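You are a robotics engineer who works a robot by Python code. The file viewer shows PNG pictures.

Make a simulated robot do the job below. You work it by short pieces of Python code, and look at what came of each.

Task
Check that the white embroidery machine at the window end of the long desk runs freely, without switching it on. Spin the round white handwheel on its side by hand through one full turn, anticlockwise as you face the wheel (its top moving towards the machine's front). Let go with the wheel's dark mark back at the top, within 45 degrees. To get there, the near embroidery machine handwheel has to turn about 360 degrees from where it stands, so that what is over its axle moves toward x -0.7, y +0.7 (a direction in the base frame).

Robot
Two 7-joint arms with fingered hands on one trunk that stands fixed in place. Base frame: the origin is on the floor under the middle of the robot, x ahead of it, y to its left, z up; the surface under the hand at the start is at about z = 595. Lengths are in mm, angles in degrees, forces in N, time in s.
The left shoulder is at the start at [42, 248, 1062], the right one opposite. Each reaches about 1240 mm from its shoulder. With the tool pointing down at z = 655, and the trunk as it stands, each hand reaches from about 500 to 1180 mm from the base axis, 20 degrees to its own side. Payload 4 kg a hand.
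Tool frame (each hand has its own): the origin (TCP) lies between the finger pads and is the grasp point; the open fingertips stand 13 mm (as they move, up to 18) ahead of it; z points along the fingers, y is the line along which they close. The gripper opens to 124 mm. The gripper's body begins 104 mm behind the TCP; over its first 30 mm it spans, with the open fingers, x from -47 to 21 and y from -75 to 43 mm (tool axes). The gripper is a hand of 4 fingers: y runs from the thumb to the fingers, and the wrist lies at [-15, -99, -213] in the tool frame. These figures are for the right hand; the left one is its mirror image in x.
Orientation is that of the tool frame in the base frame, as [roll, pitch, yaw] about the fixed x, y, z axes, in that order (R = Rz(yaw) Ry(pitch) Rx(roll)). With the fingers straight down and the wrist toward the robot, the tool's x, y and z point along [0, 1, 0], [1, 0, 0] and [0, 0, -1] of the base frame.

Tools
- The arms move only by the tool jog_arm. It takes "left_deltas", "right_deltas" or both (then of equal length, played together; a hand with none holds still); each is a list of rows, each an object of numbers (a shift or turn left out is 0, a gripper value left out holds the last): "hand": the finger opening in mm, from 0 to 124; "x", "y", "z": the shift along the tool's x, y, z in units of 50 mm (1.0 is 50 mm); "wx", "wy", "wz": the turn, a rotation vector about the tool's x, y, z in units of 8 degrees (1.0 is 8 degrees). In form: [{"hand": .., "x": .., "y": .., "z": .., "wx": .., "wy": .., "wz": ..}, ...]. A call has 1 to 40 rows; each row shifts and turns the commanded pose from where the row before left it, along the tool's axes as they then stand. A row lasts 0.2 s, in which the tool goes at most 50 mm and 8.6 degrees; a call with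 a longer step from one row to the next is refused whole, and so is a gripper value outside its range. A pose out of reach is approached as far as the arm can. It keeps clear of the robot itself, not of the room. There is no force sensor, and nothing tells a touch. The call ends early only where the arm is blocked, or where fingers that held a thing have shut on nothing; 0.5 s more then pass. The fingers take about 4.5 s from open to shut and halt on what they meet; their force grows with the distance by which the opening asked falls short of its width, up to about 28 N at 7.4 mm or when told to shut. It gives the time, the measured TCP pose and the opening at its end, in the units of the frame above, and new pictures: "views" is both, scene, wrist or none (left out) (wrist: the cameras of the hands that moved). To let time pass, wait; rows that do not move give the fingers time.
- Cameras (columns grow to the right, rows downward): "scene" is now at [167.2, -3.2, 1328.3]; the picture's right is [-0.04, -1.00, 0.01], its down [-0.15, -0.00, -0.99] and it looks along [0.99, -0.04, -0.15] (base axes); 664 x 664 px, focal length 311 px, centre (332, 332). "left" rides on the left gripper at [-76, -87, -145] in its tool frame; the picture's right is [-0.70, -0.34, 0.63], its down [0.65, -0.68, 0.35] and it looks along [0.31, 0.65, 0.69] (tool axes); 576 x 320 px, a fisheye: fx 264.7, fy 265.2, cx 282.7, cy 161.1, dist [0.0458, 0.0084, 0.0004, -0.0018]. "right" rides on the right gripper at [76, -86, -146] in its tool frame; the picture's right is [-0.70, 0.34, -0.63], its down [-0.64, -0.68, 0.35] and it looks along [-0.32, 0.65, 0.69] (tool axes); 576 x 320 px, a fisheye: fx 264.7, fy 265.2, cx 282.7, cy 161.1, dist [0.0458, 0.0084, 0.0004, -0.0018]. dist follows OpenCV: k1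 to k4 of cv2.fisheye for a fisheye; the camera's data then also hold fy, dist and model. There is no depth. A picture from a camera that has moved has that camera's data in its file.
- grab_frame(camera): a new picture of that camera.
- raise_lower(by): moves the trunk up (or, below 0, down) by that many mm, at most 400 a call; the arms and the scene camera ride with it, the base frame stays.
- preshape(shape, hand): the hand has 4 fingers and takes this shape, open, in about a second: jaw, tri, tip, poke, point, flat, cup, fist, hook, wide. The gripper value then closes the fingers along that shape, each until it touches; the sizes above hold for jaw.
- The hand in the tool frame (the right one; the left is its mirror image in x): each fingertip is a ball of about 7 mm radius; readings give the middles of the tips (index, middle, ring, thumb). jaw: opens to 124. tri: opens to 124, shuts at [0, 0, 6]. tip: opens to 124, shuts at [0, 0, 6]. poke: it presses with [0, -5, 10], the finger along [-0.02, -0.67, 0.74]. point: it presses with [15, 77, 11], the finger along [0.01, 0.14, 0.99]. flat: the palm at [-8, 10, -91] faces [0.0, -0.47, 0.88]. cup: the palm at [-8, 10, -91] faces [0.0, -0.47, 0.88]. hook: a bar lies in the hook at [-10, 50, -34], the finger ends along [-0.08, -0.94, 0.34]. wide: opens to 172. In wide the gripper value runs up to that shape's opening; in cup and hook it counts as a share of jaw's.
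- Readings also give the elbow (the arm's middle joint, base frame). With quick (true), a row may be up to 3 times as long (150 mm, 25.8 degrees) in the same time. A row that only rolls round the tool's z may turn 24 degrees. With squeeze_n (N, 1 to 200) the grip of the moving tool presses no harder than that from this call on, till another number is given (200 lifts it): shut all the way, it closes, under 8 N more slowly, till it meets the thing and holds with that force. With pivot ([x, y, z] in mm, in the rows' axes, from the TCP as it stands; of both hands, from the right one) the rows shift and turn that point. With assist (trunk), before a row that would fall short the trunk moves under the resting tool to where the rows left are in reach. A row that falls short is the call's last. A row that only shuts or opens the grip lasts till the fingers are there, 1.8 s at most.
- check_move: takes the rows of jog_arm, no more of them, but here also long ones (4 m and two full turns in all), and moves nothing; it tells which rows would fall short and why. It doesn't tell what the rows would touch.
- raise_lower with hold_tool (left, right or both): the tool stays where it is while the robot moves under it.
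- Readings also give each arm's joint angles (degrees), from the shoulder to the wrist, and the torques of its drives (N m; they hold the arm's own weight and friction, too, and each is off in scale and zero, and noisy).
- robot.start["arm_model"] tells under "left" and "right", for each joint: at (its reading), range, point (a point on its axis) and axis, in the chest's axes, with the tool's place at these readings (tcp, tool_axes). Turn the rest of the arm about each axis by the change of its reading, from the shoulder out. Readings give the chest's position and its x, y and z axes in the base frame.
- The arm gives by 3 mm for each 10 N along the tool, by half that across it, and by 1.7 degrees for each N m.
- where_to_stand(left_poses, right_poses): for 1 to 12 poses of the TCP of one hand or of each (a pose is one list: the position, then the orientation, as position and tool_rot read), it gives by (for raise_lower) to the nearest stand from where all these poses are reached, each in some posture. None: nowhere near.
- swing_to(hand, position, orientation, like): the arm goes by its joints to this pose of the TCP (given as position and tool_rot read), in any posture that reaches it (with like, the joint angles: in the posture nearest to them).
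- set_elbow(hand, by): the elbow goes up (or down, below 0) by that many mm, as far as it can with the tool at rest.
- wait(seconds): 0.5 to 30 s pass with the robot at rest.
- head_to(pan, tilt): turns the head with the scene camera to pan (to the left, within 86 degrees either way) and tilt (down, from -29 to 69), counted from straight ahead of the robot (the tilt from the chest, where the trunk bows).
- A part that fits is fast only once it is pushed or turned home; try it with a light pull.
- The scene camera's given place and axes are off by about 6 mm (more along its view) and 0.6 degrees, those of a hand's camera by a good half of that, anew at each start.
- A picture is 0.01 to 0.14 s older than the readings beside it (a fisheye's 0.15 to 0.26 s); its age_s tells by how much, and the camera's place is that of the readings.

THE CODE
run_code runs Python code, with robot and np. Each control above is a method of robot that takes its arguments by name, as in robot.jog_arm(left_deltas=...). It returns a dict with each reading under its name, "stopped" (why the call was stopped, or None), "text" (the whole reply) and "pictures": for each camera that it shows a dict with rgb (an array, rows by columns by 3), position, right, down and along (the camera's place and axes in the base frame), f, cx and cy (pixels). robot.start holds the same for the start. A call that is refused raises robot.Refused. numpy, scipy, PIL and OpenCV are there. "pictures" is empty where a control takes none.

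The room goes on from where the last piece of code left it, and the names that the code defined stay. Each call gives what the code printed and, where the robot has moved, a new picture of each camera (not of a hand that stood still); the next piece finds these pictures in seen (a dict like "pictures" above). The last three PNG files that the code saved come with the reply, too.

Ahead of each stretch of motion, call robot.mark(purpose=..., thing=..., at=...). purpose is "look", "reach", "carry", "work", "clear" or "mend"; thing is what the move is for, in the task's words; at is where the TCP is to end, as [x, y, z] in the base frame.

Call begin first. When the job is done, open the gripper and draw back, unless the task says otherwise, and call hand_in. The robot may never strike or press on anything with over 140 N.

Request:
begin()

```text
The code runs in /workdir/runs/start0.
time_s: 0.0
left_position: [685.5, 228.3, 1239.7]
left_tool_rot: [180.0, 0.0, 90.1]
left_gripper_width: 123.7
left_shape: jaw
left_fingertips: [[-8.1, 68.7, 4.4], [8.6, 68.8, 5.2], [26.0, 69.7, 0.6], [-0.1, -69.2, 0.6]]
left_joint angles: [113.7, 45.5, -61.2, 105.0, 77.8, -105.7, 54.0]
left_joint torques: [27.86, -1.05, 16.36, -3.68, -0.35, 0.28, 0.02]
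left_elbow: [412.4, 597.5, 1176.9]
right_position: [677.4, -206.2, 1222.8]
right_tool_rot: [-179.9, 0.0, 90.1]
right_gripper_width: 124.2
right_shape: jaw
right_fingertips: [[7.6, 69.3, 5.1], [-8.8, 69.1, 5.1], [-26.0, 69.9, 0.2], [-0.6, -69.0, 1.4]]
right_joint angles: [107.3, 42.3, -53.9, 107.4, -106.3, 110.4, -124.6]
right_joint torques: [39.39, -1.92, 20.83, -3.68, -0.76, -0.49, 0.4]
right_elbow: [439.2, -574.7, 1140.7]
trunk travel left (down, up): [-225.0, 253.0]
chest position: [7.9, -0.2, 1065.6]
chest axes: [[0.9874, 0.0004, -0.1583], [-0.0004, 1.0, -0.0002], [0.1583, 0.0002, 0.9874]]
head pan, tilt: [-2.1, -0.5]
at 0 s; pictures: scene, right, left
```

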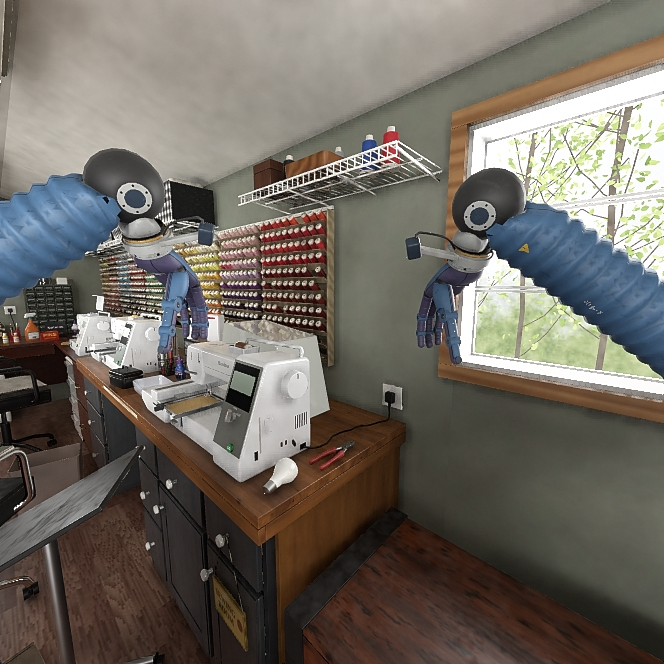

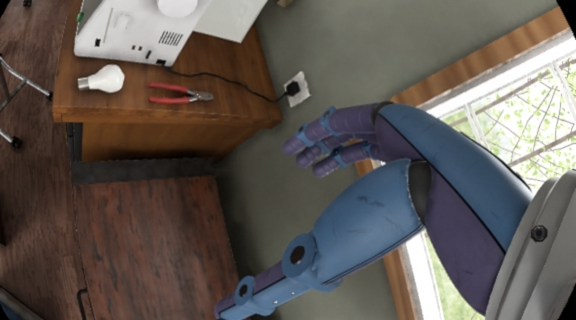

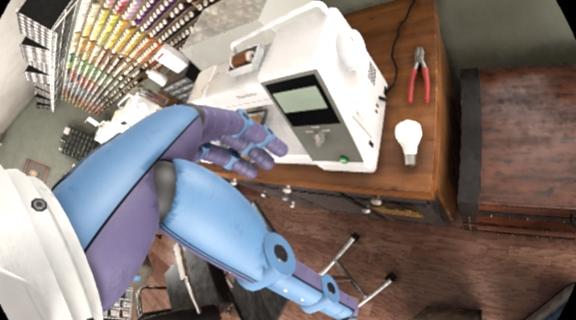

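```python
from PIL import Image
import cv2, json
S=robot.start
print(S.keys())
for k,v in S.items():
    if k not in('pictures','text'): print(k,v)
for c,p in S['pictures'].items():
    print(c,{k:v for k,v in p.items() if k!='rgb'})
def crop(p,box,s,name):
    im=Image.fromarray(p['rgb'].astype(np.uint8)).crop(box)
    im=im.resize((int(im.width*s),int(im.height*s)),Image.BICUBIC); im.save(name)
P0=S['pictures']
crop(P0['scene'],(200,320,360,500),6,'a.png')
crop(P0['left'],(250,0,450,180),5,'b.png')
crop(P0['right'],(50,0,250,120),5,'c.png')
```

```text
dict_keys(['stopped', 'text', 'time_s', 'left_position', 'left_tool_rot', 'left_gripper_width', 'left_shape', 'left_fingertips', 'left_joint angles', 'left_joint torques', 'left_elbow', 'right_position', 'right_tool_rot', 'right_gripper_width', 'right_shape', 'right_fingertips', 'right_joint angles', 'right_joint torques', 'right_elbow', 'trunk travel left (down, up)', 'chest position', 'chest axes', 'head pan, tilt', 'pictures', 'arm_model'])
stopped None
time_s 0.0
left_position [685.5, 228.3, 1239.7]
left_tool_rot [180.0, 0.0, 90.1]
left_gripper_width 123.7
left_shape jaw
left_fingertips [[-8.1, 68.7, 4.4], [8.6, 68.8, 5.2], [26.0, 69.7, 0.6], [-0.1, -69.2, 0.6]]
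left_joint angles [113.7, 45.5, -61.2, 105.0, 77.8, -105.7, 54.0]
left_joint torques [27.86, -1.05, 16.36, -3.68, -0.35, 0.28, 0.02]
left_elbow [412.4, 597.5, 1176.9]
right_position [677.4, -206.2, 1222.8]
right_tool_rot [-179.9, 0.0, 90.1]
right_gripper_width 124.2
right_shape jaw
right_fingertips [[7.6, 69.3, 5.1], [-8.8, 69.1, 5.1], [-26.0, 69.9, 0.2], [-0.6, -69.0, 1.4]]
right_joint angles [107.3, 42.3, -53.9, 107.4, -106.3, 110.4, -124.6]
right_joint torques [39.39, -1.92, 20.83, -3.68, -0.76, -0.49, 0.4]
right_elbow [439.2, -574.7, 1140.7]
trunk travel left (down, up) [-225.0, 253.0]
chest position [7.9, -0.2, 1065.6]
chest axes [[0.9874, 0.0004, -0.1583], [-0.0004, 1.0, -0.0002], [0.1583, 0.0002, 0.9874]]
head pan, tilt [-2.1, -0.5]
arm_model {'left': {'at': [113.72, 45.47, -61.22, 105.04, 77.79, -105.67, 53.98], 'range': [[-66.0, 170.0], [-23.0, 147.0], [-147.0, 147.0], [2.0, 144.0], [-164.0, 164.0], [-115.0, 115.0], [-172.0, 172.0]], 'point': [[33.8, 162.6, 1.3], [33.8, 247.9, 1.3], [133.7, 359.1, 45.9], [380.5, 596.1, 175.3], [436.7, 495.8, 283.6], [500.5, 241.7, 478.2], [540.3, 241.7, 440.2]], 'axis': [[0.0, -1.0, -0.0002], [-0.4073, -0.0002, 0.9133], [-0.6404, -0.7129, -0.2858], [0.6705, -0.3375, -0.6607], [-0.1955, 0.7786, -0.5962], [-0.5577, -0.5884, -0.5855], [-0.7239, -0.0004, 0.6899]], 'slides': [False, False, False, False, False, False, False], 'tcp': [633.0, 226.8, 284.0], 'tool_axes': [[-0.0005, 1.0, 0.0001], [0.9866, 0.0005, 0.1629], [0.1629, 0.0002, -0.9866]]}, 'right': {'at': [107.26, 42.29, -53.95, 107.41, -106.31, 110.42, -124.56], 'range': [[-66.0, 170.0], [-23.0, 147.0], [-147.0, 147.0], [2.0, 144.0], [-164.0, 164.0], [-115.0, 115.0], [-172.0, 172.0]], 'point': [[33.8, -162.9, 1.3], [33.8, -248.2, 1.3], [143.8, -353.2, 36.1], [412.9, -576.3, 143.9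], [458.8, -474.7, 255.7], [496.0, -222.7, 459.9], [535.8, -222.7, 421.9]], 'axis': [[0.0, -1.0, -0.0002], [0.3021, 0.0002, -0.9533], [0.7052, -0.6729, 0.2234], [-0.6218, -0.4355, 0.651], [0.1141, 0.7719, 0.6254], [-0.569, 0.5668, -0.5958], [0.7233, 0.0004, -0.6905]], 'slides': [False, False, False, False, False, False, False], 'tcp': [628.4, -207.7, 265.5], 'tool_axes': [[-0.0006, 1.0, -0.0001], [0.9868, 0.0007, 0.1621], [0.1621, 0.0, -0.9868]]}}
scene {'position': array([ 167.2,   -3.2, 1328.3]), 'right': array([-0.035 , -0.9994,  0.0058]), 'down': array([-1.492e-01, -5.000e-04, -9.888e-01]), 'along': array([ 0.9882, -0.0355, -0.1491]), 'f': 311.3, 'cx': 332.0, 'cy': 332.0, 'age_s': 0.019}
right {'position': array([ 590. , -130.4, 1368.6]), 'right': array([ 0.3391, -0.6959,  0.6331]), 'down': array([-0.6814, -0.6457, -0.3448]), 'along': array([ 0.6487, -0.3144, -0.6931]), 'f': 264.7, 'cx': 282.7, 'cy': 161.1, 'fy': 265.2, 'dist': array([ 0.0458,  0.0084,  0.0004, -0.0018]), 'model': 'fisheye', 'age_s': 0.198}
left {'position': array([ 598.4,  148.8, 1386.1]), 'right': array([-0.3352, -0.6972, -0.6337]), 'down': array([-0.6835,  0.6429, -0.3459]), 'along': array([ 0.6485,  0.3172, -0.692 ]), 'f': 264.7, 'cx': 282.7, 'cy': 161.1, 'fy': 265.2, 'dist': array([ 0.0458,  0.0084,  0.0004, -0.0018]), 'model': 'fisheye', 'age_s': 0.208}
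at 0 s; pictures: a.png, b.png, c.png
```

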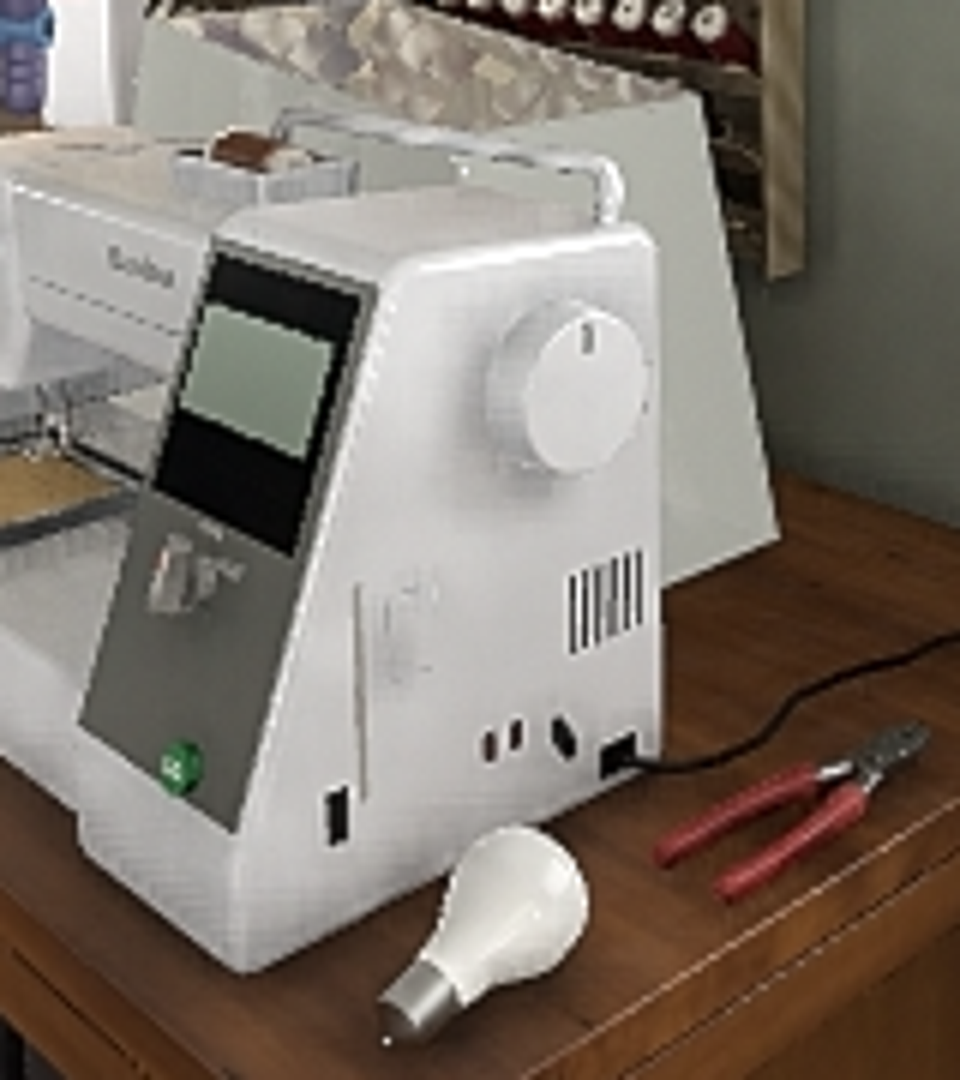

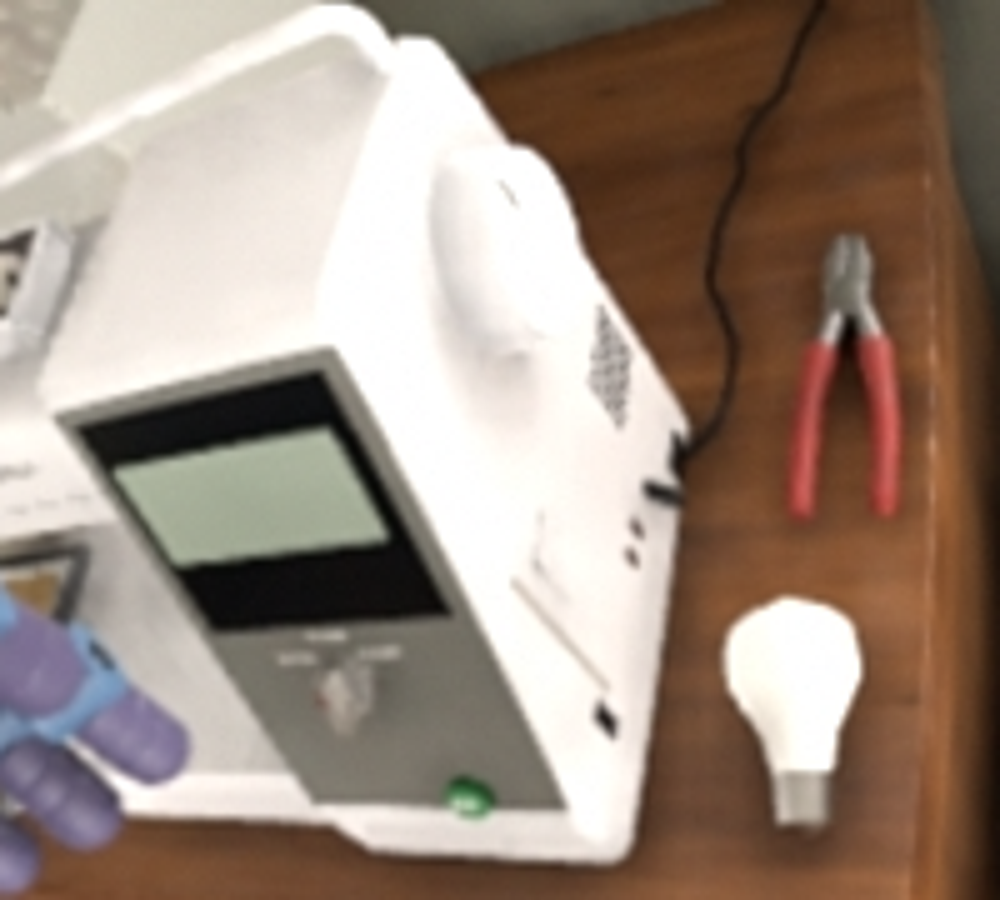

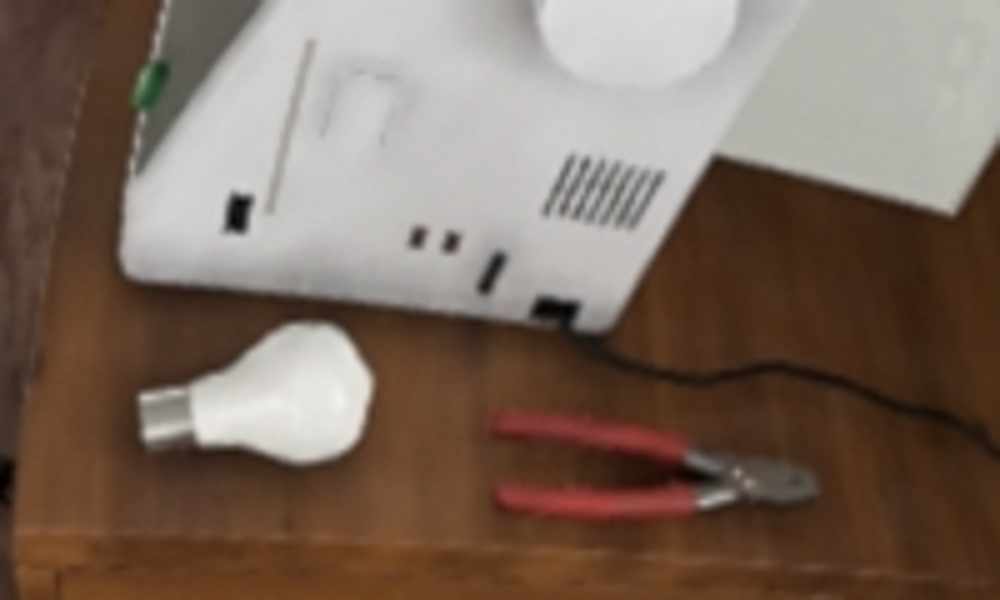

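```python
from scipy.spatial.transform import Rotation as Rot
from scipy.optimize import least_squares
np.set_printoptions(precision=3,suppress=True)
def ray(p,u,v):
    if p.get('model')=='fisheye':
        K=np.array([[p['f'],0,p['cx']],[0,p['fy'],p['cy']],[0,0,1.]])
        x,y=cv2.fisheye.undistortPoints(np.array([[[u,v]]],float),K,np.array(p['dist'],float))[0,0]
    else: x,y=(u-p['cx'])/p['f'],(v-p['cy'])/p['f']
    d=x*np.array(p['right'])+y*np.array(p['down'])+np.array(p['along'])
    return np.array(p['position'],float),d/np.linalg.norm(d)
def proj(p,X):
    X=np.atleast_2d(X).astype(float)-p['position']
    c=np.stack([X@p['right'],X@p['down'],X@p['along']],1)
    if p.get('model')=='fisheye':
        r=np.hypot(c[:,0],c[:,1]);th=np.arctan2(r,c[:,2]);k=p['dist']
        td=th*(1+k[0]*th**2+k[1]*th**4+k[2]*th**6+k[3]*th**8)
        return np.stack([p['f']*td*c[:,0]/r+p['cx'],p['fy']*td*c[:,1]/r+p['cy']],1)
    return np.stack([p['f']*c[:,0]/c[:,2]+p['cx'],p['f']*c[:,1]/c[:,2]+p['cy']],1)
def tri(rs):
    A=np.zeros((3,3));b=np.zeros(3)
    for o,d in rs:
        M=np.eye(3)-np.outer(d,d);A+=M;b+=M@o
    X=np.linalg.solve(A,b)
    return X,[round(float(np.linalg.norm(np.cross(X-o,d))),1) for o,d in rs]
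org={'scene':(200,320,6),'left':(250,0,5),'right':(50,0,5)}
def R_(c,u,v):
    ox,oy,s=org[c];return ray(P0[c],ox+u/s-.5,oy+v/s-.5)
F={'mark':dict(scene=(588,338),left=(508,192)),
'usb':dict(scene=(337,816),left=(605,719),right=(238,214)),
'p1':dict(scene=(490,745),left=(632,556),right=(417,238)),
'p2':dict(scene=(516,735),left=(638,528),right=(452,242)),
'sw':dict(scene=(563,736),left=(660,492),right=(492,273)),
'pow':dict(scene=(617,754),left=(678,450),right=(556,309)),
'st':dict(scene=(358,584),left=(514,580),right=(311,40)),
'sb':dict(scene=(364,800),left=(606,687),right=(270,213)),
'green':dict(scene=(180,768),left=(470,797),right=(150,85)),
'ventTR':dict(scene=(640,551),left=(603,308),right=(661,172)),
'ventBL':dict(scene=(573,654),left=(615,425),right=(547,214)),
'pl1':dict(scene=(660,856),left=(802,515),right=(493,424)),
'pl2':dict(scene=(722,892),left=(886,515),right=(499,496)),
'pltip':dict(scene=(925,728),left=(848,236),right=(817,484)),
}
X0={}
for k,f in F.items():
    X0[k],e=tri([R_(c,*uv) for c,uv in f.items()]);print(k,X0[k],e)
```

```text
mark [ 989.508   60.275 1083.733] [0.2, 0.2]
usb [922.36  166.734 891.272] [1.3, 1.0, 0.9]
p1 [979.277 108.436 892.268] [1.5, 1.0, 0.5]
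p2 [991.109  97.457 891.051] [1.2, 1.1, 1.1]
sw [1002.118   76.776  883.954] [1.4, 1.1, 0.8]
pow [1035.098   52.335  857.483] [0.7, 0.8, 0.7]
st [929.449 155.913 994.397] [1.4, 0.3, 1.3]
sb [933.421 157.487 892.643] [1.6, 1.1, 1.2]
green [920.747 232.18  915.989] [1.6, 1.1, 1.3]
ventTR [1044.609   41.99   959.005] [1.7, 1.9, 2.3]
ventBL [1023.2     73.081  915.764] [1.1, 0.9, 1.0]
pl1 [969.444  30.01  840.896] [1.8, 2.0, 0.3]
pl2 [940.709   1.452 839.824] [2.3, 3.9, 2.0]
pltip [1077.431 -103.937  845.383] [2.1, 2.7, 1.5]
at 0 s; pictures: none, as the robot has not moved
```

```python
def grab(c,n=4):
    ps=[robot.grab_frame(camera=c)['pictures'][c] for i in range(n)]
    p=dict(ps[-1]);p['rgb']=np.mean([q['rgb'].astype(float) for q in ps],0);return p
G={c:grab(c) for c in('scene','left','right')}
def cropc(p,box,s,name,lo=0,hi=255,pts=None):
    a=np.clip((p['rgb'].astype(float)-lo)/(hi-lo)*255,0,255).astype(np.uint8)
    im=Image.fromarray(a).crop(box);im=np.array(im.resize((int(im.width*s),int(im.height*s)),Image.BICUBIC))
    if pts is not None:
        for (u,v) in proj(p,pts):
            cv2.circle(im,(int(round((u+.5-box[0])*s)),int(round((v+.5-box[1])*s))),2,(255,0,0),-1)
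    Image.fromarray(im).save(name)
cropc(G['scene'],(270,360,320,410),18,'a.png',130,255)
cropc(G['left'],(325,15,385,85),13,'b.png',190,255)
cropc(G['right'],(145,0,215,35),14,'c.png',120,240)
```

```text
at 0 s; pictures: a.png, b.png, c.png
```

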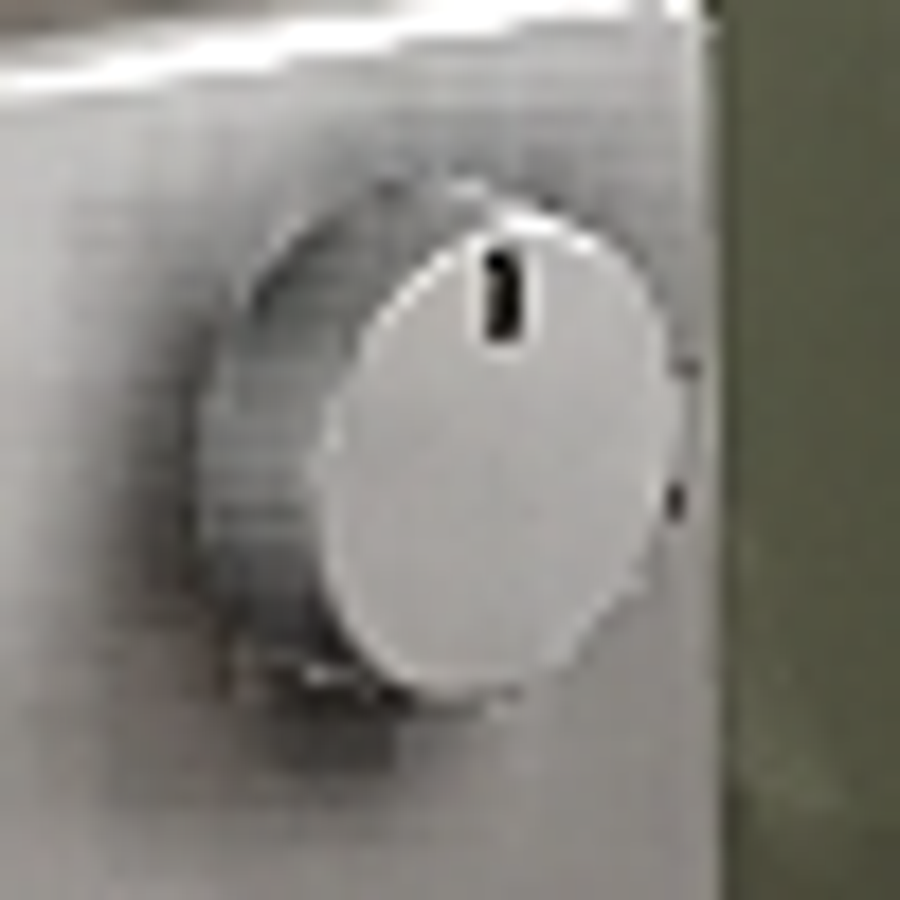

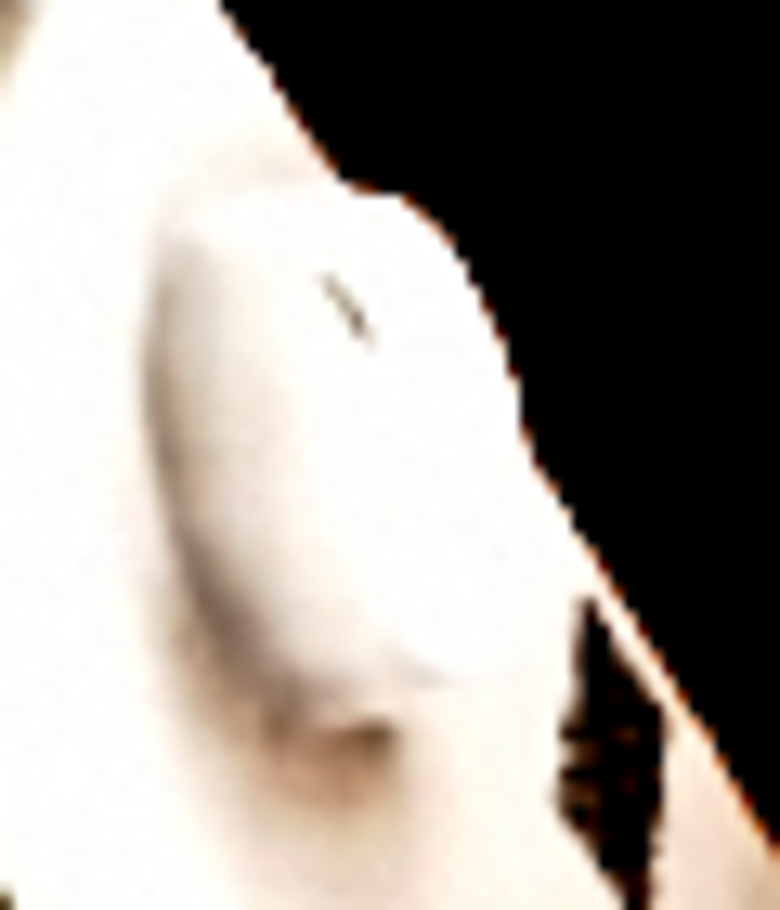

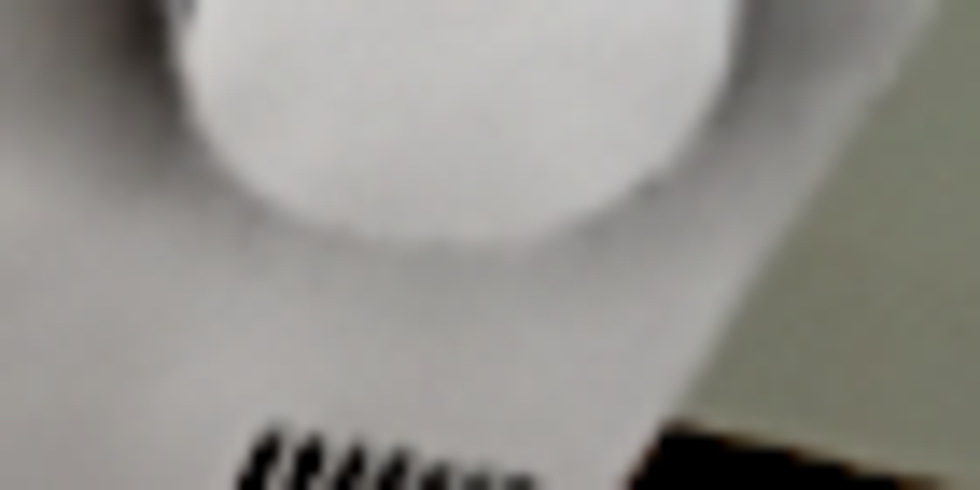

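```python
def px(box,s,pts): return [(box[0]+u/s-.5,box[1]+v/s-.5) for u,v in pts]
rim={'scene':px((270,360),18,[(520,212),(600,232),(660,305),(681,410),(655,530),(590,640),(520,686),(450,700),(380,668),(328,570),(313,470),(345,360),(410,268)]),
'right':px((145,0),14,[(185,60),(215,150),(300,222),(450,252),(560,230),(650,180),(725,80),(738,15)]),
'left':px((325,15),13,[(410,200),(460,250),(500,325),(520,390),(445,682)])}
mk={'scene':px((270,360),18,[(503,296)])[0],'left':px((325,15),13,[(346,308)])[0]}
M,e=tri([ray(G[c],*mk[c]) for c in mk]);print(M,e)
pts=np.array([X0[k] for k in('usb','p1','p2','pow','st','sb','ventTR')])
u,s,vt=np.linalg.svd(pts[:,:2]-pts[:,:2].mean(0));print(vt,np.degrees(np.arctan2(*np.abs(vt[1])[::-1])))
def res(x,yaw=None):
    C=x[:3];r=x[3];y=np.radians(x[4] if yaw is None else yaw);a=np.array([np.cos(y),np.sin(y),0]);out=[]
    for c in rim:
        for uv in rim[c]:
            o,d=ray(G[c],*uv)
            t=np.linspace(0,2*np.pi,1441);Q=C+r*(np.outer(np.cos(t),[0,0,1])+np.outer(np.sin(t),[-a[1],a[0],0]))
            dist=np.linalg.norm(np.cross(Q-o,d),axis=1).min()
            X=o+d*((C-o)@a)/(d@a);out.append(dist*np.sign(np.linalg.norm(X-C)-r))
    out.append((M-C)@a*2)
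    return np.array(out)
for yaw in(None,45):
    f=least_squares(res,[990,60,1058,35,45],kwargs=dict(yaw=yaw),diff_step=1e-4);print(f.x,np.abs(f.fun).max())
C=f.x[:3];rw=f.x[3];A=np.array([1,1,0])/2**.5
print('side',pts@A,'face',C@A)
# desk edge direction
def onz(p,u,v,z):
    o,d=ray(p,u,v);return o+d*(z-o[2])/d[2]
for uv in[(258,530),(405,425),(100,385),(330,399)]: print(onz(G['scene'],*uv,835))
```

```text
[ 989.396   60.513 1083.39 ] [0.1, 0.1]
[[ 0.703 -0.711]
 [ 0.711  0.703]] 44.645944728329845
[ 989.653   60.917 1058.651   36.741   45.064] 1.7369811223391083
[ 989.652   60.919 1058.661   36.728   45.   ] 1.7338037309618972
side [770.106 769.129 769.732 768.931 767.467 771.389 768.342] face 742.8654395049105
[737.859 124.494 835.   ]
[1208.499 -303.771  835.   ]
[1683.241 1084.109  835.   ]
[1470.543  -42.978  835.   ]
at 0 s; pictures: none, as the robot has not moved
```

```python
UP=np.array([0,0,1.])
def Rphi(phi,a=None):
    a=A if a is None else a
    R0=np.stack([np.cross(UP,a),UP,a],1);return R0@Rot.from_euler('z',phi,degrees=True).as_matrix()
def pose(r,h='right'): return np.array(r[h+'_position'],float),Rot.from_euler('xyz',r[h+'_tool_rot'],degrees=True).as_matrix()
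def rows_from(p,R,poses,hands=None):
    out=[]
    for i,(q,Q) in enumerate(poses):
        d=R.T@(q-p)/50;w=np.degrees(Rot.from_matrix(R.T@Q).as_rotvec())/8
        row=dict(zip(('x','y','z','wx','wy','wz'),map(float,[*d,*w])))
        if hands is not None and hands[i] is not None: row['hand']=float(hands[i])
        out.append(row);p,R=q,Q
    return out
p0,R0=pose(S)
for phi0 in(-90,-45,0,45,90,135,170,200,230):
    poses=[(C-60*A,Rphi(phi0)),(C+2*A,Rphi(phi0))]+[(C+2*A,Rphi(phi0-15*k)) for k in range(1,26)]
    try:
        r=robot.check_move(right_deltas=rows_from(p0,R0,poses));print(phi0,r['text'],'\n')
    except robot.Refused as e: print(phi0,'ref',e)
```

```text
-90 right hand would fall short: row 1, 2, 3, 4, 5, 6, 7, 8, 9, 10, 11, 12, 13, 14, 15, 16, 25, 26, 27 (row 1: joint 5, 7 at its end (1 is at the shoulder); short by 58.0 mm and 23.0 degrees; another posture of the arm reaches the last pose; with assist the robot looks for a place from which the rows are in reach)
right fingertips at the last pose, as now bent (base frame): [[948.0, 110.0, 1035.0], [945.0, 113.0, 1051.0], [938.0, 113.0, 1068.0], [1038.0, 14.0, 1079.0]] 

-45 right hand would fall short: row 4, 5, 6, 7, 8, 9, 10, 11, 12, 13, 14, 15, 16, 17, 18, 19, 20 (row 4: joint 5, 7 at its end (1 is at the shoulder); short by 1.0 mm and 15.0 degrees; another posture of the arm reaches the last pose; with assist the robot looks for a place from which the rows are in reach)
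right fingertips at the last pose, as now bent (base frame): [[949.0, 109.0, 1088.0], [955.0, 103.0, 1103.0], [956.0, 94.0, 1118.0], [1033.0, 19.0, 1026.0]] 

0 right hand would fall short: row 7, 8, 9, 10, 11, 12, 13, 14, 15, 16, 17, 18, 19, 20, 21, 22, 23 (row 7: joint 5, 7 at its end (1 is at the shoulder); short by 1.0 mm and 15.0 degrees; another posture of the arm reaches the last pose; with assist the robot looks for a place from which the rows are in reach)
right fingertips at the last pose, as now bent (base frame): [[976.0, 82.0, 1125.0], [987.0, 71.0, 1130.0], [995.0, 56.0, 1135.0], [1004.0, 49.0, 994.0]] 

45 right hand would fall short: row 1, 2, 10, 11, 12, 13, 14, 15, 16, 17, 18, 19, 20, 21, 22, 23, 24, 25, 26 (row 1: joint 5 at its end (1 is at the shoulder); short by 115.0 mm and 27.0 degrees; another posture of the arm reaches the last pose; with assist the robot looks for a place from which the rows are in reach)
right fingertips at the last pose, as now bent (base frame): [[1013.0, 45.0, 1124.0], [1024.0, 34.0, 1116.0], [1031.0, 20.0, 1108.0], [967.0, 86.0, 1001.0]] 

90 right hand would fall short: row 1, 2, 3, 4, 5, 6, 7, 8, 9, 10, 11, 12, 13, 14, 15, 26, 27 (row 1: joint 5 at its end (1 is at the shoulder); short by 63.0 mm and 16.0 degrees; another posture of the arm reaches the last pose; with assist the robot looks for a place from which the rows are in reach)
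right fingertips at the last pose, as now bent (base frame): [[1039.0, 18.0, 1086.0], [1042.0, 15.0, 1070.0], [1043.0, 8.0, 1054.0], [944.0, 109.0, 1043.0]] 

135 right hand would fall short: row 5, 6, 7, 8, 9, 10, 11, 12, 13, 14, 15, 16, 17, 18 (row 5: joint 3, 5 at its end (1 is at the shoulder); short by 1.0 mm and 12.0 degrees; another posture of the arm reaches the last pose; with assist the robot looks for a place from which the rows are in reach)
right fingertips at the last pose, as now bent (base frame): [[1039.0, 19.0, 1033.0], [1033.0, 25.0, 1018.0], [1024.0, 27.0, 1003.0], [949.0, 104.0, 1095.0]] 

170 right hand would fall short: row 7, 8, 9, 10, 11, 12, 13, 14, 15, 16, 17, 18, 19, 20, 21 (row 7: joint 3, 5 at its end (1 is at the shoulder); short by 1.0 mm and 4.0 degrees; another posture of the arm reaches the last pose; with assist the robot looks for a place from which the rows are in reach)
right fingertips at the last pose, as now bent (base frame): [[1020.0, 38.0, 1002.0], [1009.0, 49.0, 994.0], [995.0, 56.0, 986.0], [970.0, 82.0, 1123.0]] 

200 right hand would fall short: row 9, 10, 11, 12, 13, 14, 15, 16, 17, 18, 19, 20, 21, 22, 23 (row 9: joint 3, 5 at its end (1 is at the shoulder); short by 1.0 mm and 4.0 degrees; another posture of the arm reaches the last pose; with assist the robot looks for a place from which the rows are in reach)
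right fingertips at the last pose, as now bent (base frame): [[995.0, 63.0, 991.0], [983.0, 75.0, 993.0], [968.0, 83.0, 993.0], [995.0, 57.0, 1129.0]] 

230 right hand would fall short: row 1, 2, 3, 4, 5, 6, 7, 8, 9, 10, 11, 12, 13, 14, 22, 23, 24, 25, 26, 27 (row 1: joint 5, 7 at its end (1 is at the shoulder); short by 99.0 mm and 46.0 degrees; another posture of the arm reaches the last pose; with assist the robot looks for a place from which the rows are in reach)
right fingertips at the last pose, as now bent (base frame): [[970.0, 88.0, 1000.0], [961.0, 97.0, 1009.0], [947.0, 104.0, 1018.0], [1019.0, 33.0, 1117.0]]
at 0 s; pictures: scene
```

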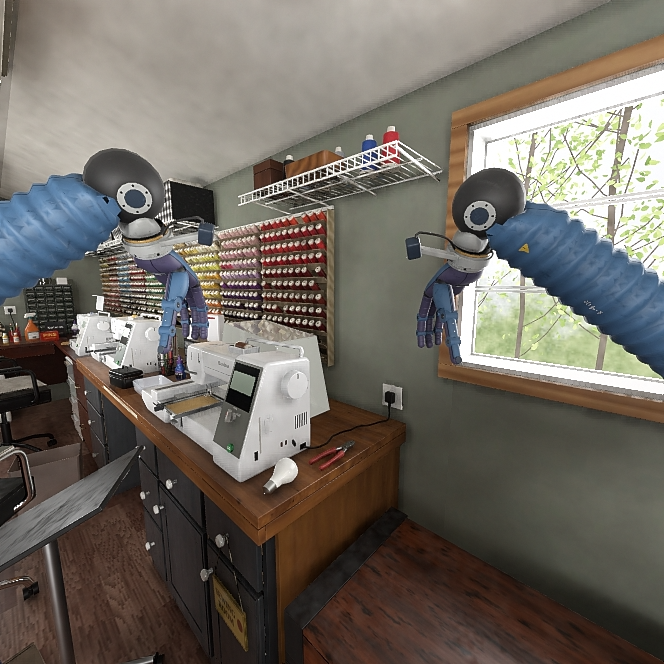

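```python
AM=S['arm_model']
def mkfk(h,st):
    m=AM[h];cp=np.array(st['chest position']);CA=np.array(st['chest axes']).T
    at=np.array(m['at']);P=np.array(m['point']);AX=np.array(m['axis']);AX/=np.linalg.norm(AX,axis=1)[:,None]
    tcp=np.array(m['tcp']);TA=np.array(m['tool_axes']).T
    Ks=[np.array([[0,-a[2],a[1]],[a[2],0,-a[0]],[-a[1],a[0],0]]) for a in AX]
    def fk(q):
        R=CA.copy();t=cp.copy();pts=[];axs=[]
        for i in range(7):
            pts.append(R@P[i]+t);axs.append(R@AX[i])
            th=np.radians(q[i]-at[i]);Ri=np.eye(3)+np.sin(th)*Ks[i]+(1-np.cos(th))*Ks[i]@Ks[i]
            t=t+R@(P[i]-Ri@P[i]);R=R@Ri
        return R@tcp+t,R@TA,np.array(pts),np.array(axs)
    return fk
fk=mkfk('right',S);q0=np.array(S['right_joint angles']);RNG=np.array(AM['right']['range'])
p,R,pts,axs=fk(q0);print(p,R,pts,'j7 axis in tool',R.T@axs[6],R.T@(pts[5]-p))
def ik(q,pt,Rt,fk=fk,it=60,fix=None,lim=False):
    q=np.array(q,float)
    for k in range(it):
        p,R,pts,axs=fk(q);e=np.r_[(pt-p)/300,Rot.from_matrix(Rt@R.T).as_rotvec()]
        if np.linalg.norm(e)<1e-4: return q,True
        J=np.vstack([np.cross(axs,p-pts).T/300,axs.T])
        if fix is not None: J[:,fix]=0
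        dq=J.T@np.linalg.solve(J@J.T+1e-4*np.eye(6),e);dq*=min(1,.3/np.abs(dq).max())
        q+=np.degrees(dq)
        if lim: q=np.clip(q,RNG[:,0],RNG[:,1])
    return q,False
wrap=lambda q:(q+180)%360-180
for j3 in(-80,-50,-20,10):
  print('j3',j3)
  for phi in range(180,-181,-30):
    s=''
    sol=[]
    for a5 in(-120,0,120):
      for a6 in(-50,50):
        for a7 in (-100,100):
          q,ok=ik([60,20,j3,70,a5,a6,a7],C+2*A,Rphi(phi),fix=2)
          q=wrap(q)
          if ok and q[3]>0 and -66<q[0]<170 and -40<q[1]<100 and not any(np.abs(q-x).max()<2 for x in sol): sol.append(q)
    sol.sort(key=lambda q:q[5])
    print(phi,[np.round(q).astype(int).tolist() for q in sol],np.round(fk(sol[0])[2][3]) if sol else '')
```

```text
[ 670.337 -207.743 1229.175] [[-0.002  1.     0.005]
 [ 1.     0.002  0.   ]
 [ 0.     0.005 -1.   ]] [[  41.545 -163.086 1061.566]
 [  41.579 -248.386 1061.583]
 [ 155.714 -353.355 1078.629]
 [ 438.478 -576.391 1142.732]
 [ 501.353 -474.841 1245.99 ]
 [ 570.124 -222.947 1441.951]
 [ 603.463 -222.891 1398.172]] j7 axis in tool [0.    0.602 0.799] [ -14.957  -99.153 -213.301]
j3 -80
180 [[99, 26, -80, 80, 79, -48, -167], [99, 26, -80, 80, -101, 48, 13]] [ 526. -442. 1073.]
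150 [[98, 25, -80, 85, 50, -53, -170], [98, 25, -80, 85, -130, 53, 10]] [ 528. -436. 1059.]
120 [[94, 25, -80, 89, 23, -57, -178], [94, 25, -80, 89, -157, 57, 2]] [ 529. -432. 1031.]
90 [[90, 24, -80, 89, -4, -56, 172], [90, 24, -80, 89, 176, 56, -8]] [ 526. -430.  996.]
60 [[87, 25, -80, 87, -30, -50, 165], [87, 25, -80, 87, 150, 50, -15]] [ 520. -434.  967.]
30 [[85, 25, -80, 82, -61, -41, 164], [85, 25, -80, 82, 119, 41, -16]] [ 515. -439.  954.]
0 [[86, 26, -80, 77, -96, -36, 172], [86, 26, -80, 77, 84, 36, -8]] [ 514. -443.  957.]
-30 [[88, 26, -80, 71, -133, -36, -178], [88, 26, -80, 71, 47, 36, 2]] [ 517. -444.  974.]
-60 [[91, 26, -80, 68, -165, -39, -172], [91, 26, -80, 68, 15, 39, 8]] [ 521. -443. 1001.]
-90 [[94, 26, -80, 67, 167, -42, -171], [94, 26, -80, 67, -13, 42, 9]] [ 524. -443. 1030.]
-120 [[97, 26, -80, 70, 138, -43, -171], [97, 26, -80, 70, -42, 43, 9]] [ 525. -444. 1055.]
-150 [[99, 26, -80, 75, 109, -44, -169], [99, 26, -80, 75, -71, 44, 11]] [ 525. -444. 1071.]
-180 [[99, 26, -80, 80, 79, -48, -167], [99, 26, -80, 80, -101, 48, 13]] [ 526. -442. 1073.]
j3 -50
180 [[82, 18, -50, 80, 61, -67, -175], [82, 18, -50, 80, -119, 66, 5]] [ 530. -382.  936.]
150 [[79, 17, -50, 85, 37, -68, 172], [79, 17, -50, 85, -143, 68, -8]] [ 525. -371.  910.]
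120 [[75, 16, -50, 89, 13, -64, 158], [75, 16, -50, 89, -167, 64, -22]] [ 515. -363.  875.]
90 [[70, 16, -50, 89, -9, -53, 145], [70, 16, -50, 89, 171, 53, -35]] [ 500. -361.  840.]
60 [[67, 16, -50, 87, -33, -38, 138], [67, 16, -50, 87, 147, 38, -42]] [ 487. -367.  818.]
30 [[67, 17, -50, 82, -69, -23, 148], [67, 17, -50, 82, 111, 23, -32]] [ 482. -377.  815.]
0 [[69, 19, -50, 77, -134, -19, -171], [69, 19, -50, 77, 46, 19, 9]] [ 487. -387.  829.]
-30 [[72, 19, -50, 71, 179, -29, -148], [72, 19, -50, 71, -1, 29, 32]] [ 499. -392.  856.]
-60 [[76, 19, -50, 68, 152, -41, -147], [76, 19, -50, 68, -28, 41, 33]] [ 511. -395.  888.]
-90 [[79, 19, -50, 67, 130, -50, -152], [79, 19, -50, 67, -50, 50, 28]] [ 521. -395.  918.]
-120 [[82, 19, -50, 70, 107, -57, -159], [82, 19, -50, 70, -73, 57, 21]] [ 527. -394.  939.]
-150 [[83, 19, -50, 75, 85, -62, -166], [83, 19, -50, 75, -95, 62, 14]] [ 530. -390.  946.]
-180 [[82, 18, -50, 80, 61, -67, -175], [82, 18, -50, 80, -119, 66, 5]] [ 530. -382.  936.]
j3 -20
180 [[69, 0, -20, 80, 38, -84, 169], [69, 0, -20, 80, -142, 84, -11]] [ 511. -237.  834.]
150 [[65, -3, -20, 85, 17, -80, 149], [65, -3, -20, 85, -163, 80, -31]] [ 492. -210.  802.]
120 [[60, -5, -20, 89, -1, -67, 128], [60, -5, -20, 89, 179, 67, -52]] [ 466. -190.  765.]
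90 [[56, -6, -20, 89, -13, -48, 110], [56, -6, -20, 89, 167, 48, -70]] [ 442. -186.  734.]
60 [[53, -4, -20, 87, -20, -26, 92], [53, -4, -20, 87, 160, 26, -88]] [ 430. -200.  717.]
30 [[54, -1, -20, 82, 12, -4, 40], [54, -1, -20, 82, -168, 4, -140]] [ 434. -226.  719.]
0 [[57, 2, -20, 77, 132, -19, -100], [57, 2, -20, 77, -48, 19, 80]] [ 451. -252.  739.]
-30 [[61, 4, -20, 71, 125, -39, -116], [61, 4, -20, 71, -55, 39, 64]] [ 474. -271.  771.]
-60 [[66, 5, -20, 68, 113, -55, -130], [66, 5, -20, 68, -67, 55, 50]] [ 495. -282.  807.]
-90 [[69, 5, -20, 67, 98, -67, -143], [69, 5, -20, 67, -82, 67, 37]] [ 510. -284.  837.]
-120 [[71, 5, -20, 70, 80, -77, -157], [71, 5, -20, 70, -100, 77, 23]] [ 519. -277.  853.]
-150 [[71, 3, -20, 75, 60, -83, -173], [71, 3, -20, 75, -120, 83, 7]] [ 519. -261.  853.]
-180 [[69, 0, -20, 80, 38, -84, 169], [69, 0, -20, 80, -142, 84, -11]] [ 511. -237.  834.]
j3 10
180 [[67, -23, 10, 80, 10, -95, 146], [67, -23, 10, 80, -170, 95, -34]] [469. -50. 840.]
150 [[63, -28, 10, 85, -7, -82, 121], [63, -28, 10, 85, 173, 82, -59]] [436.  -7. 820.]
120 [[58, -32, 10, 89, -16, -63, 96], [58, -32, 10, 89, 164, 63, -84]] [400.  22. 796.]
90 [[53, -33, 10, 89, -11, -41, 68], [53, -33, 10, 89, 169, 41, -112]] [375.  28. 772.]
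60 [[51, -30, 10, 87, 17, -25, 22], [51, -30, 10, 87, -163, 25, -158]] [373.   7. 751.]
30 [[52, -25, 10, 82, 68, -26, -45], [52, -25, 10, 82, -112, 26, 135]] [390. -31. 740.]
0 [[55, -20, 10, 77, 89, -42, -84], [55, -20, 10, 77, -91, 42, 96]] [419. -74. 747.]
-30 [[59, -16, 10, 72, 90, -59, -107], [59, -16, 10, 71, -90, 59, 73]] [ 452. -111.  771.]
-60 [[64, -14, 10, 68, 83, -75, -127], [64, -14, 10, 68, -97, 75, 53]] [ 479. -132.  802.]
-90 [[68, -13, 10, 67, 69, -87, -146], [68, -13, 10, 67, -111, 87, 34]] [ 495. -136.  831.]
-120 [[70, -15, 10, 70, 52, -96, -166], [70, -15, 10, 70, -128, 96, 14]] [ 500. -122.  848.]
-150 [[70, -18, 10, 75, 31, -99, 171], [70, -18, 10, 75, -149, 99, -9]] [491. -91. 851.]
-180 [[67, -23, 10, 80, 10, -95, 146], [67, -23, 10, 80, -170, 95, -34]] [469. -50. 840.]
at 0 s; pictures: none, as the robot has not moved
```

```python
PH0=320.
def approach(n):
    out=[];pe=C-45*A;pc=C-170*A+np.array([0,0,10.])
    ax=np.cross(R0[:,2],A);ang=np.arctan2(np.linalg.norm(ax),R0[:,2]@A);ax/=np.linalg.norm(ax)
    Rs=Rot.from_rotvec(ax*ang).as_matrix()@R0
    tw=np.degrees(Rot.from_matrix(Rs.T@Rphi(PH0)).as_rotvec()[2])%360
    w=np.ones(n)
    if n>30: w[[0,-1]]=.35;w[[1,-2]]=.7
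    for s in np.cumsum(w)/w.sum():
        out.append(((1-s)**2*p0+2*s*(1-s)*pc+s*s*pe,Rot.from_rotvec(ax*ang*s).as_matrix()@R0@Rot.from_euler('z',tw*s,degrees=True).as_matrix()))
    return out
ap=approach(38)
q=q0.copy()
for i,(pt,Rt) in enumerate(ap+[(C+2*A,Rphi(PH0-10*k)) for k in range(19)]):
    q,ok=ik(q,pt,Rt,lim=True)
    if i%3==0 or not ok: pts=fk(q)[2];print(i,ok,np.round(q),'tcp',np.round(pt),'wr',np.round(pts[5]),'el',np.round(pts[3]),'cam',np.round(pt+Rt@[76,-86,-146]))
rows=rows_from(p0,R0,ap);print(max(8*np.linalg.norm([r['wx'],r['wy'],r['wz']]) for r in rows))
r=robot.check_move(right_deltas=rows_from(p0,R0,approach(26)+[(C+2*A,Rphi(PH0-15*k)) for k in range(14)]));print(r['text'])
print(robot.check_move(right_deltas=rows)['text'])
```

```text
0 True [ 107.   42.  -55.  107. -108.  110. -122.] tcp [ 681. -203. 1220.] wr [ 579. -216. 1432.] el [ 442. -573. 1139.] cam [ 597. -125. 1366.]
3 True [ 106.   39.  -58.  107. -116.  114. -102.] tcp [ 709. -182. 1198.] wr [ 593. -176. 1403.] el [ 458. -553. 1134.] cam [ 646.  -92. 1348.]
6 True [ 111.   38.  -69.  105. -115.  115.  -75.] tcp [ 739. -159. 1175.] wr [ 621. -137. 1378.] el [ 462. -539. 1166.] cam [ 705.  -73. 1336.]
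9 True [ 115.   35.  -76.  100. -108.  115.  -49.] tcp [ 767. -136. 1155.] wr [ 658. -108. 1362.] el [ 469. -517. 1192.] cam [ 762.  -74. 1329.]
12 True [ 113.   32.  -77.   94. -101.  115.  -26.] tcp [ 794. -115. 1136.] wr [ 701.  -97. 1352.] el [ 485. -493. 1184.] cam [ 810.  -94. 1320.]
15 True [109.  30. -73.  88. -95. 113.  -5.] tcp [ 820.  -94. 1119.] wr [ 743. -102. 1342.] el [ 502. -474. 1154.] cam [ 846. -126. 1300.]
18 True [104.  28. -67.  84. -88. 107.  14.] tcp [ 844.  -74. 1105.] wr [ 779. -123. 1326.] el [ 512. -466. 1119.] cam [ 868. -162. 1266.]
21 True [ 99.  28. -62.  81. -82.  98.  29.] tcp [ 866.  -55. 1092.] wr [ 808. -153. 1298.] el [ 516. -465. 1077.] cam [ 878. -192. 1217.]
24 True [ 92.  28. -56.  80. -77.  86.  41.] tcp [ 887.  -36. 1081.] wr [ 829. -185. 1255.] el [ 513. -467. 1027.] cam [ 879. -207. 1155.]
27 True [ 85.  28. -49.  80. -72.  72.  51.] tcp [ 907.  -19. 1073.] wr [ 843. -208. 1197.] el [ 506. -465.  968.] cam [ 875. -201. 1088.]
30 True [ 76.  25. -42.  80. -66.  59.  57.] tcp [ 925.   -2. 1066.] wr [ 852. -217. 1130.] el [ 496. -450.  904.] cam [ 868. -174. 1025.]
33 True [ 68.  21. -35.  79. -59.  47.  59.] tcp [ 942.   14. 1061.] wr [ 857. -206. 1059.] el [ 483. -412.  837.] cam [ 860. -129.  975.]
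36 True [ 62.  14. -27.  78. -51.  40.  59.] tcp [ 956.   27. 1059.] wr [ 860. -179.  999.] el [ 468. -354.  781.] cam [853. -79. 946.]
39 True [ 66.   9. -28.  69. -52.  45.  51.] tcp [ 991.   62. 1059.] wr [ 901. -149. 1006.] el [ 494. -316.  811.] cam [900. -53. 945.]
42 True [ 72.  13. -34.  67. -62.  55.  37.] tcp [ 991.   62. 1059.] wr [ 911. -159. 1056.] el [ 512. -344.  859.] cam [938. -91. 969.]
45 True [ 78.  16. -42.  69. -73.  60.  26.] tcp [ 991.   62. 1059.] wr [ 903. -151. 1107.] el [ 524. -370.  905.] cam [ 963. -116. 1017.]
48 True [ 83.  19. -50.  73. -87.  61.  16.] tcp [ 991.   62. 1059.] wr [ 877. -125. 1144.] el [ 529. -393.  946.] cam [ 968. -121. 1076.]
51 True [  87.   22.  -60.   78. -105.   59.   10.] tcp [ 991.   62. 1059.] wr [ 842.  -90. 1159.] el [ 530. -412.  983.] cam [ 951. -104. 1130.]
54 True [  91.   24.  -69.   84. -126.   58.    7.] tcp [ 991.   62. 1059.] wr [ 806.  -55. 1147.] el [ 530. -424. 1011.] cam [ 918.  -71. 1165.]
8.01612236109733
every row is in reach
right fingertips at the last pose, as now bent (base frame): [[1037.0, 21.0, 1028.0], [1030.0, 28.0, 1014.0], [1020.0, 31.0, 999.0], [951.0, 101.0, 1100.0]]
every row is in reach
right fingertips at the last pose, as now bent (base frame): [[925.0, 67.0, 1108.0], [934.0, 57.0, 1119.0], [939.0, 45.0, 1131.0], [989.0, -3.0, 1008.0]]
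at 0 s; pictures: scene
```

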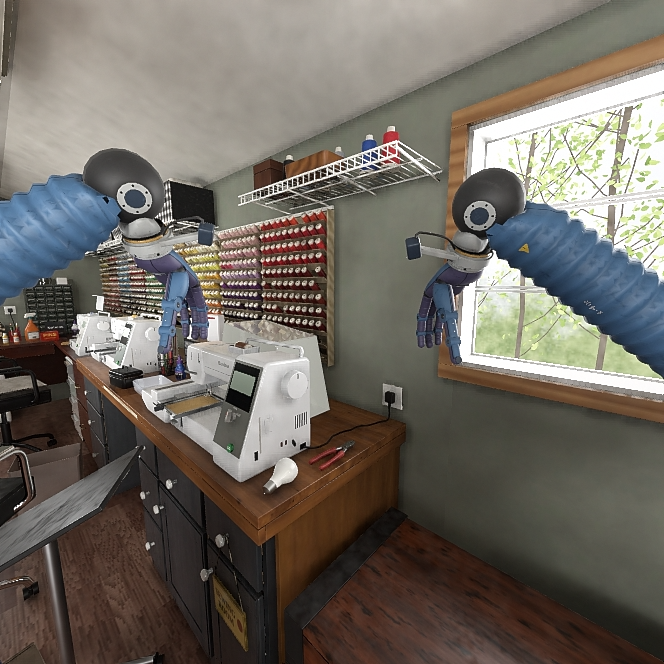

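```python
def approach(n):
    pe=C-45*A;pc=C-170*A+np.array([0,0,10.])
    ax=np.cross(R0[:,2],A);ang=np.arctan2(np.linalg.norm(ax),R0[:,2]@A);ax/=np.linalg.norm(ax)
    Rs=Rot.from_rotvec(ax*ang).as_matrix()@R0
    tw=np.degrees(Rot.from_matrix(Rs.T@Rphi(PH0)).as_rotvec()[2])%360
    Rf=lambda s:Rot.from_rotvec(ax*ang*(1-(1-s)**1.6)).as_matrix()@R0@Rot.from_euler('z',tw*s,degrees=True).as_matrix()
    ss=np.linspace(0,1,201);L=np.r_[0,np.cumsum([Rot.from_matrix(Rf(a).T@Rf(b)).magnitude() for a,b in zip(ss,ss[1:])])]
    w=np.ones(n)
    if n>30: w[[0,-1]]=.35;w[[1,-2]]=.7
    return [((1-u)**2*p0+2*u*(1-u)*pc+u*u*pe,Rf(np.interp(u,L/L[-1],ss))) for u in np.cumsum(w)/w.sum()]
ap=approach(38)
rows=rows_from(p0,R0,ap,[None]*24+[120,116,112,108,104,100]+[None]*8)
t1=robot.check_move(right_deltas=rows_from(p0,R0,approach(26)+[(C+2*A,Rphi(PH0-15*k)) for k in range(14)]))['text'];t2=robot.check_move(right_deltas=rows)['text']
print(t1,t2)
if t1.startswith('every') and t2.startswith('every'):
    robot.mark(purpose='reach',thing='embroidery machine handwheel',at=(C+2*A).tolist())
    r=robot.jog_arm(right_deltas=rows);print(r['text'])
```

```text
every row is in reach
right fingertips at the last pose, as now bent (base frame): [[1037.0, 21.0, 1028.0], [1030.0, 28.0, 1014.0], [1020.0, 31.0, 999.0], [951.0, 102.0, 1100.0]] every row is in reach
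right fingertips at the last pose, as now bent (base frame): [[925.0, 67.0, 1108.0], [934.0, 57.0, 1119.0], [939.0, 45.0, 1131.0], [989.0, -3.0, 1008.0]]
time_s: 8.7
left_position: [685.1, 228.8, 1241.0]
left_tool_rot: [-179.9, 0.1, 90.1]
left_gripper_width: 123.7
left_shape: jaw
left_fingertips: [[-8.1, 68.7, 4.4], [8.6, 68.8, 5.2], [26.0, 69.7, 0.6], [-0.1, -69.2, 0.6]]
left_joint angles: [113.9, 45.4, -61.1, 105.0, 77.9, -105.8, 54.0]
left_joint torques: [27.85, -1.22, 15.93, -3.78, -0.33, 0.32, 0.06]
left_elbow: [410.8, 594.9, 1179.1]
right_position: [957.6, 27.3, 1060.2]
right_tool_rot: [89.9, 40.4, 134.9]
right_gripper_width: 99.7
right_shape: jaw
right_fingertips: [[7.2, 57.7, 4.7], [-8.6, 57.1, 5.0], [-25.0, 57.0, -0.3], [-0.4, -57.4, 3.6]]
right_joint angles: [64.0, 17.9, -34.0, 79.3, -38.1, 34.7, 53.1]
right_joint torques: [49.16, 3.21, 17.15, 10.21, 0.84, -0.23, 0.29]
right_elbow: [471.1, -386.6, 800.9]
right joints allow a turn about the tool's z of: [140.0, -210.0]
trunk travel left (down, up): [-225.0, 253.0]
chest position: [8.3, 1.6, 1063.8]
chest axes: [[0.9872, -0.0002, -0.1597], [0.0, 1.0, -0.0013], [0.1597, 0.0013, 0.9872]]
head pan, tilt: [-2.1, -0.5]
at 9 s; pictures: scene, right
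```

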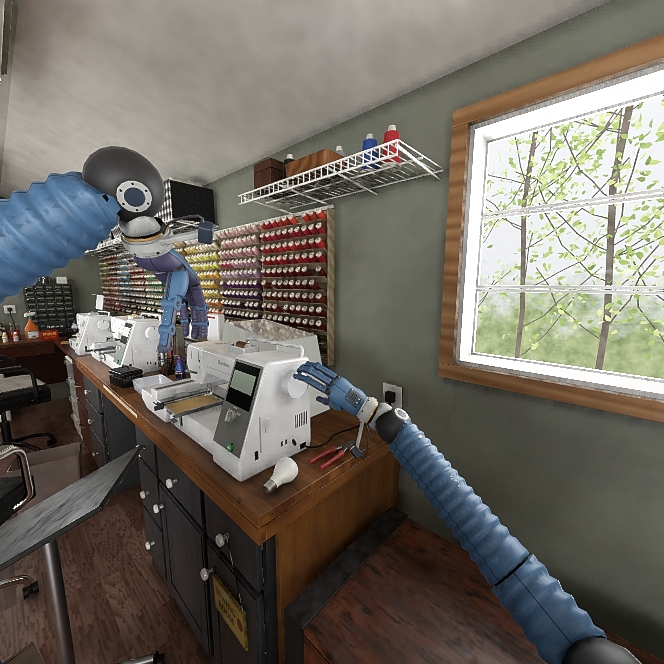

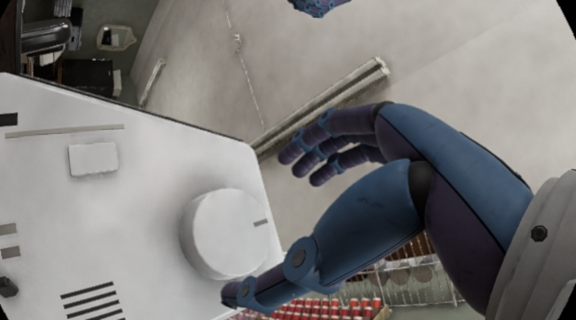

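```python
G1={c:grab(c,3) for c in('scene','left','right')}
Lf=np.array([-A[1],A[0],0])
def circ(C,r,n=36):
    t=np.linspace(0,2*np.pi,n,endpoint=False);return C+r*(np.outer(np.cos(t),UP)+np.outer(np.sin(t),Lf))
def tips(r):
    p,R=pose(r);return p+np.array(r['right_fingertips'])@R.T
ov=np.vstack([circ(C,rw),circ(C+26.5*A,rw),M,C,tips(r)])
cropc(G1['right'],(165,170,305,310),7,'a.png',90,220,ov)
cropc(G1['left'],(320,10,480,130),6,'b.png',0,255,ov)
cropc(G1['right'],(0,60,200,320),4,'c.png',0,230,np.array([X0[k] for k in('usb','p1','p2','st','sb','ventBL','ventTR','sw')]))
```

```text
at 9 s; pictures: a.png, b.png, c.png
```

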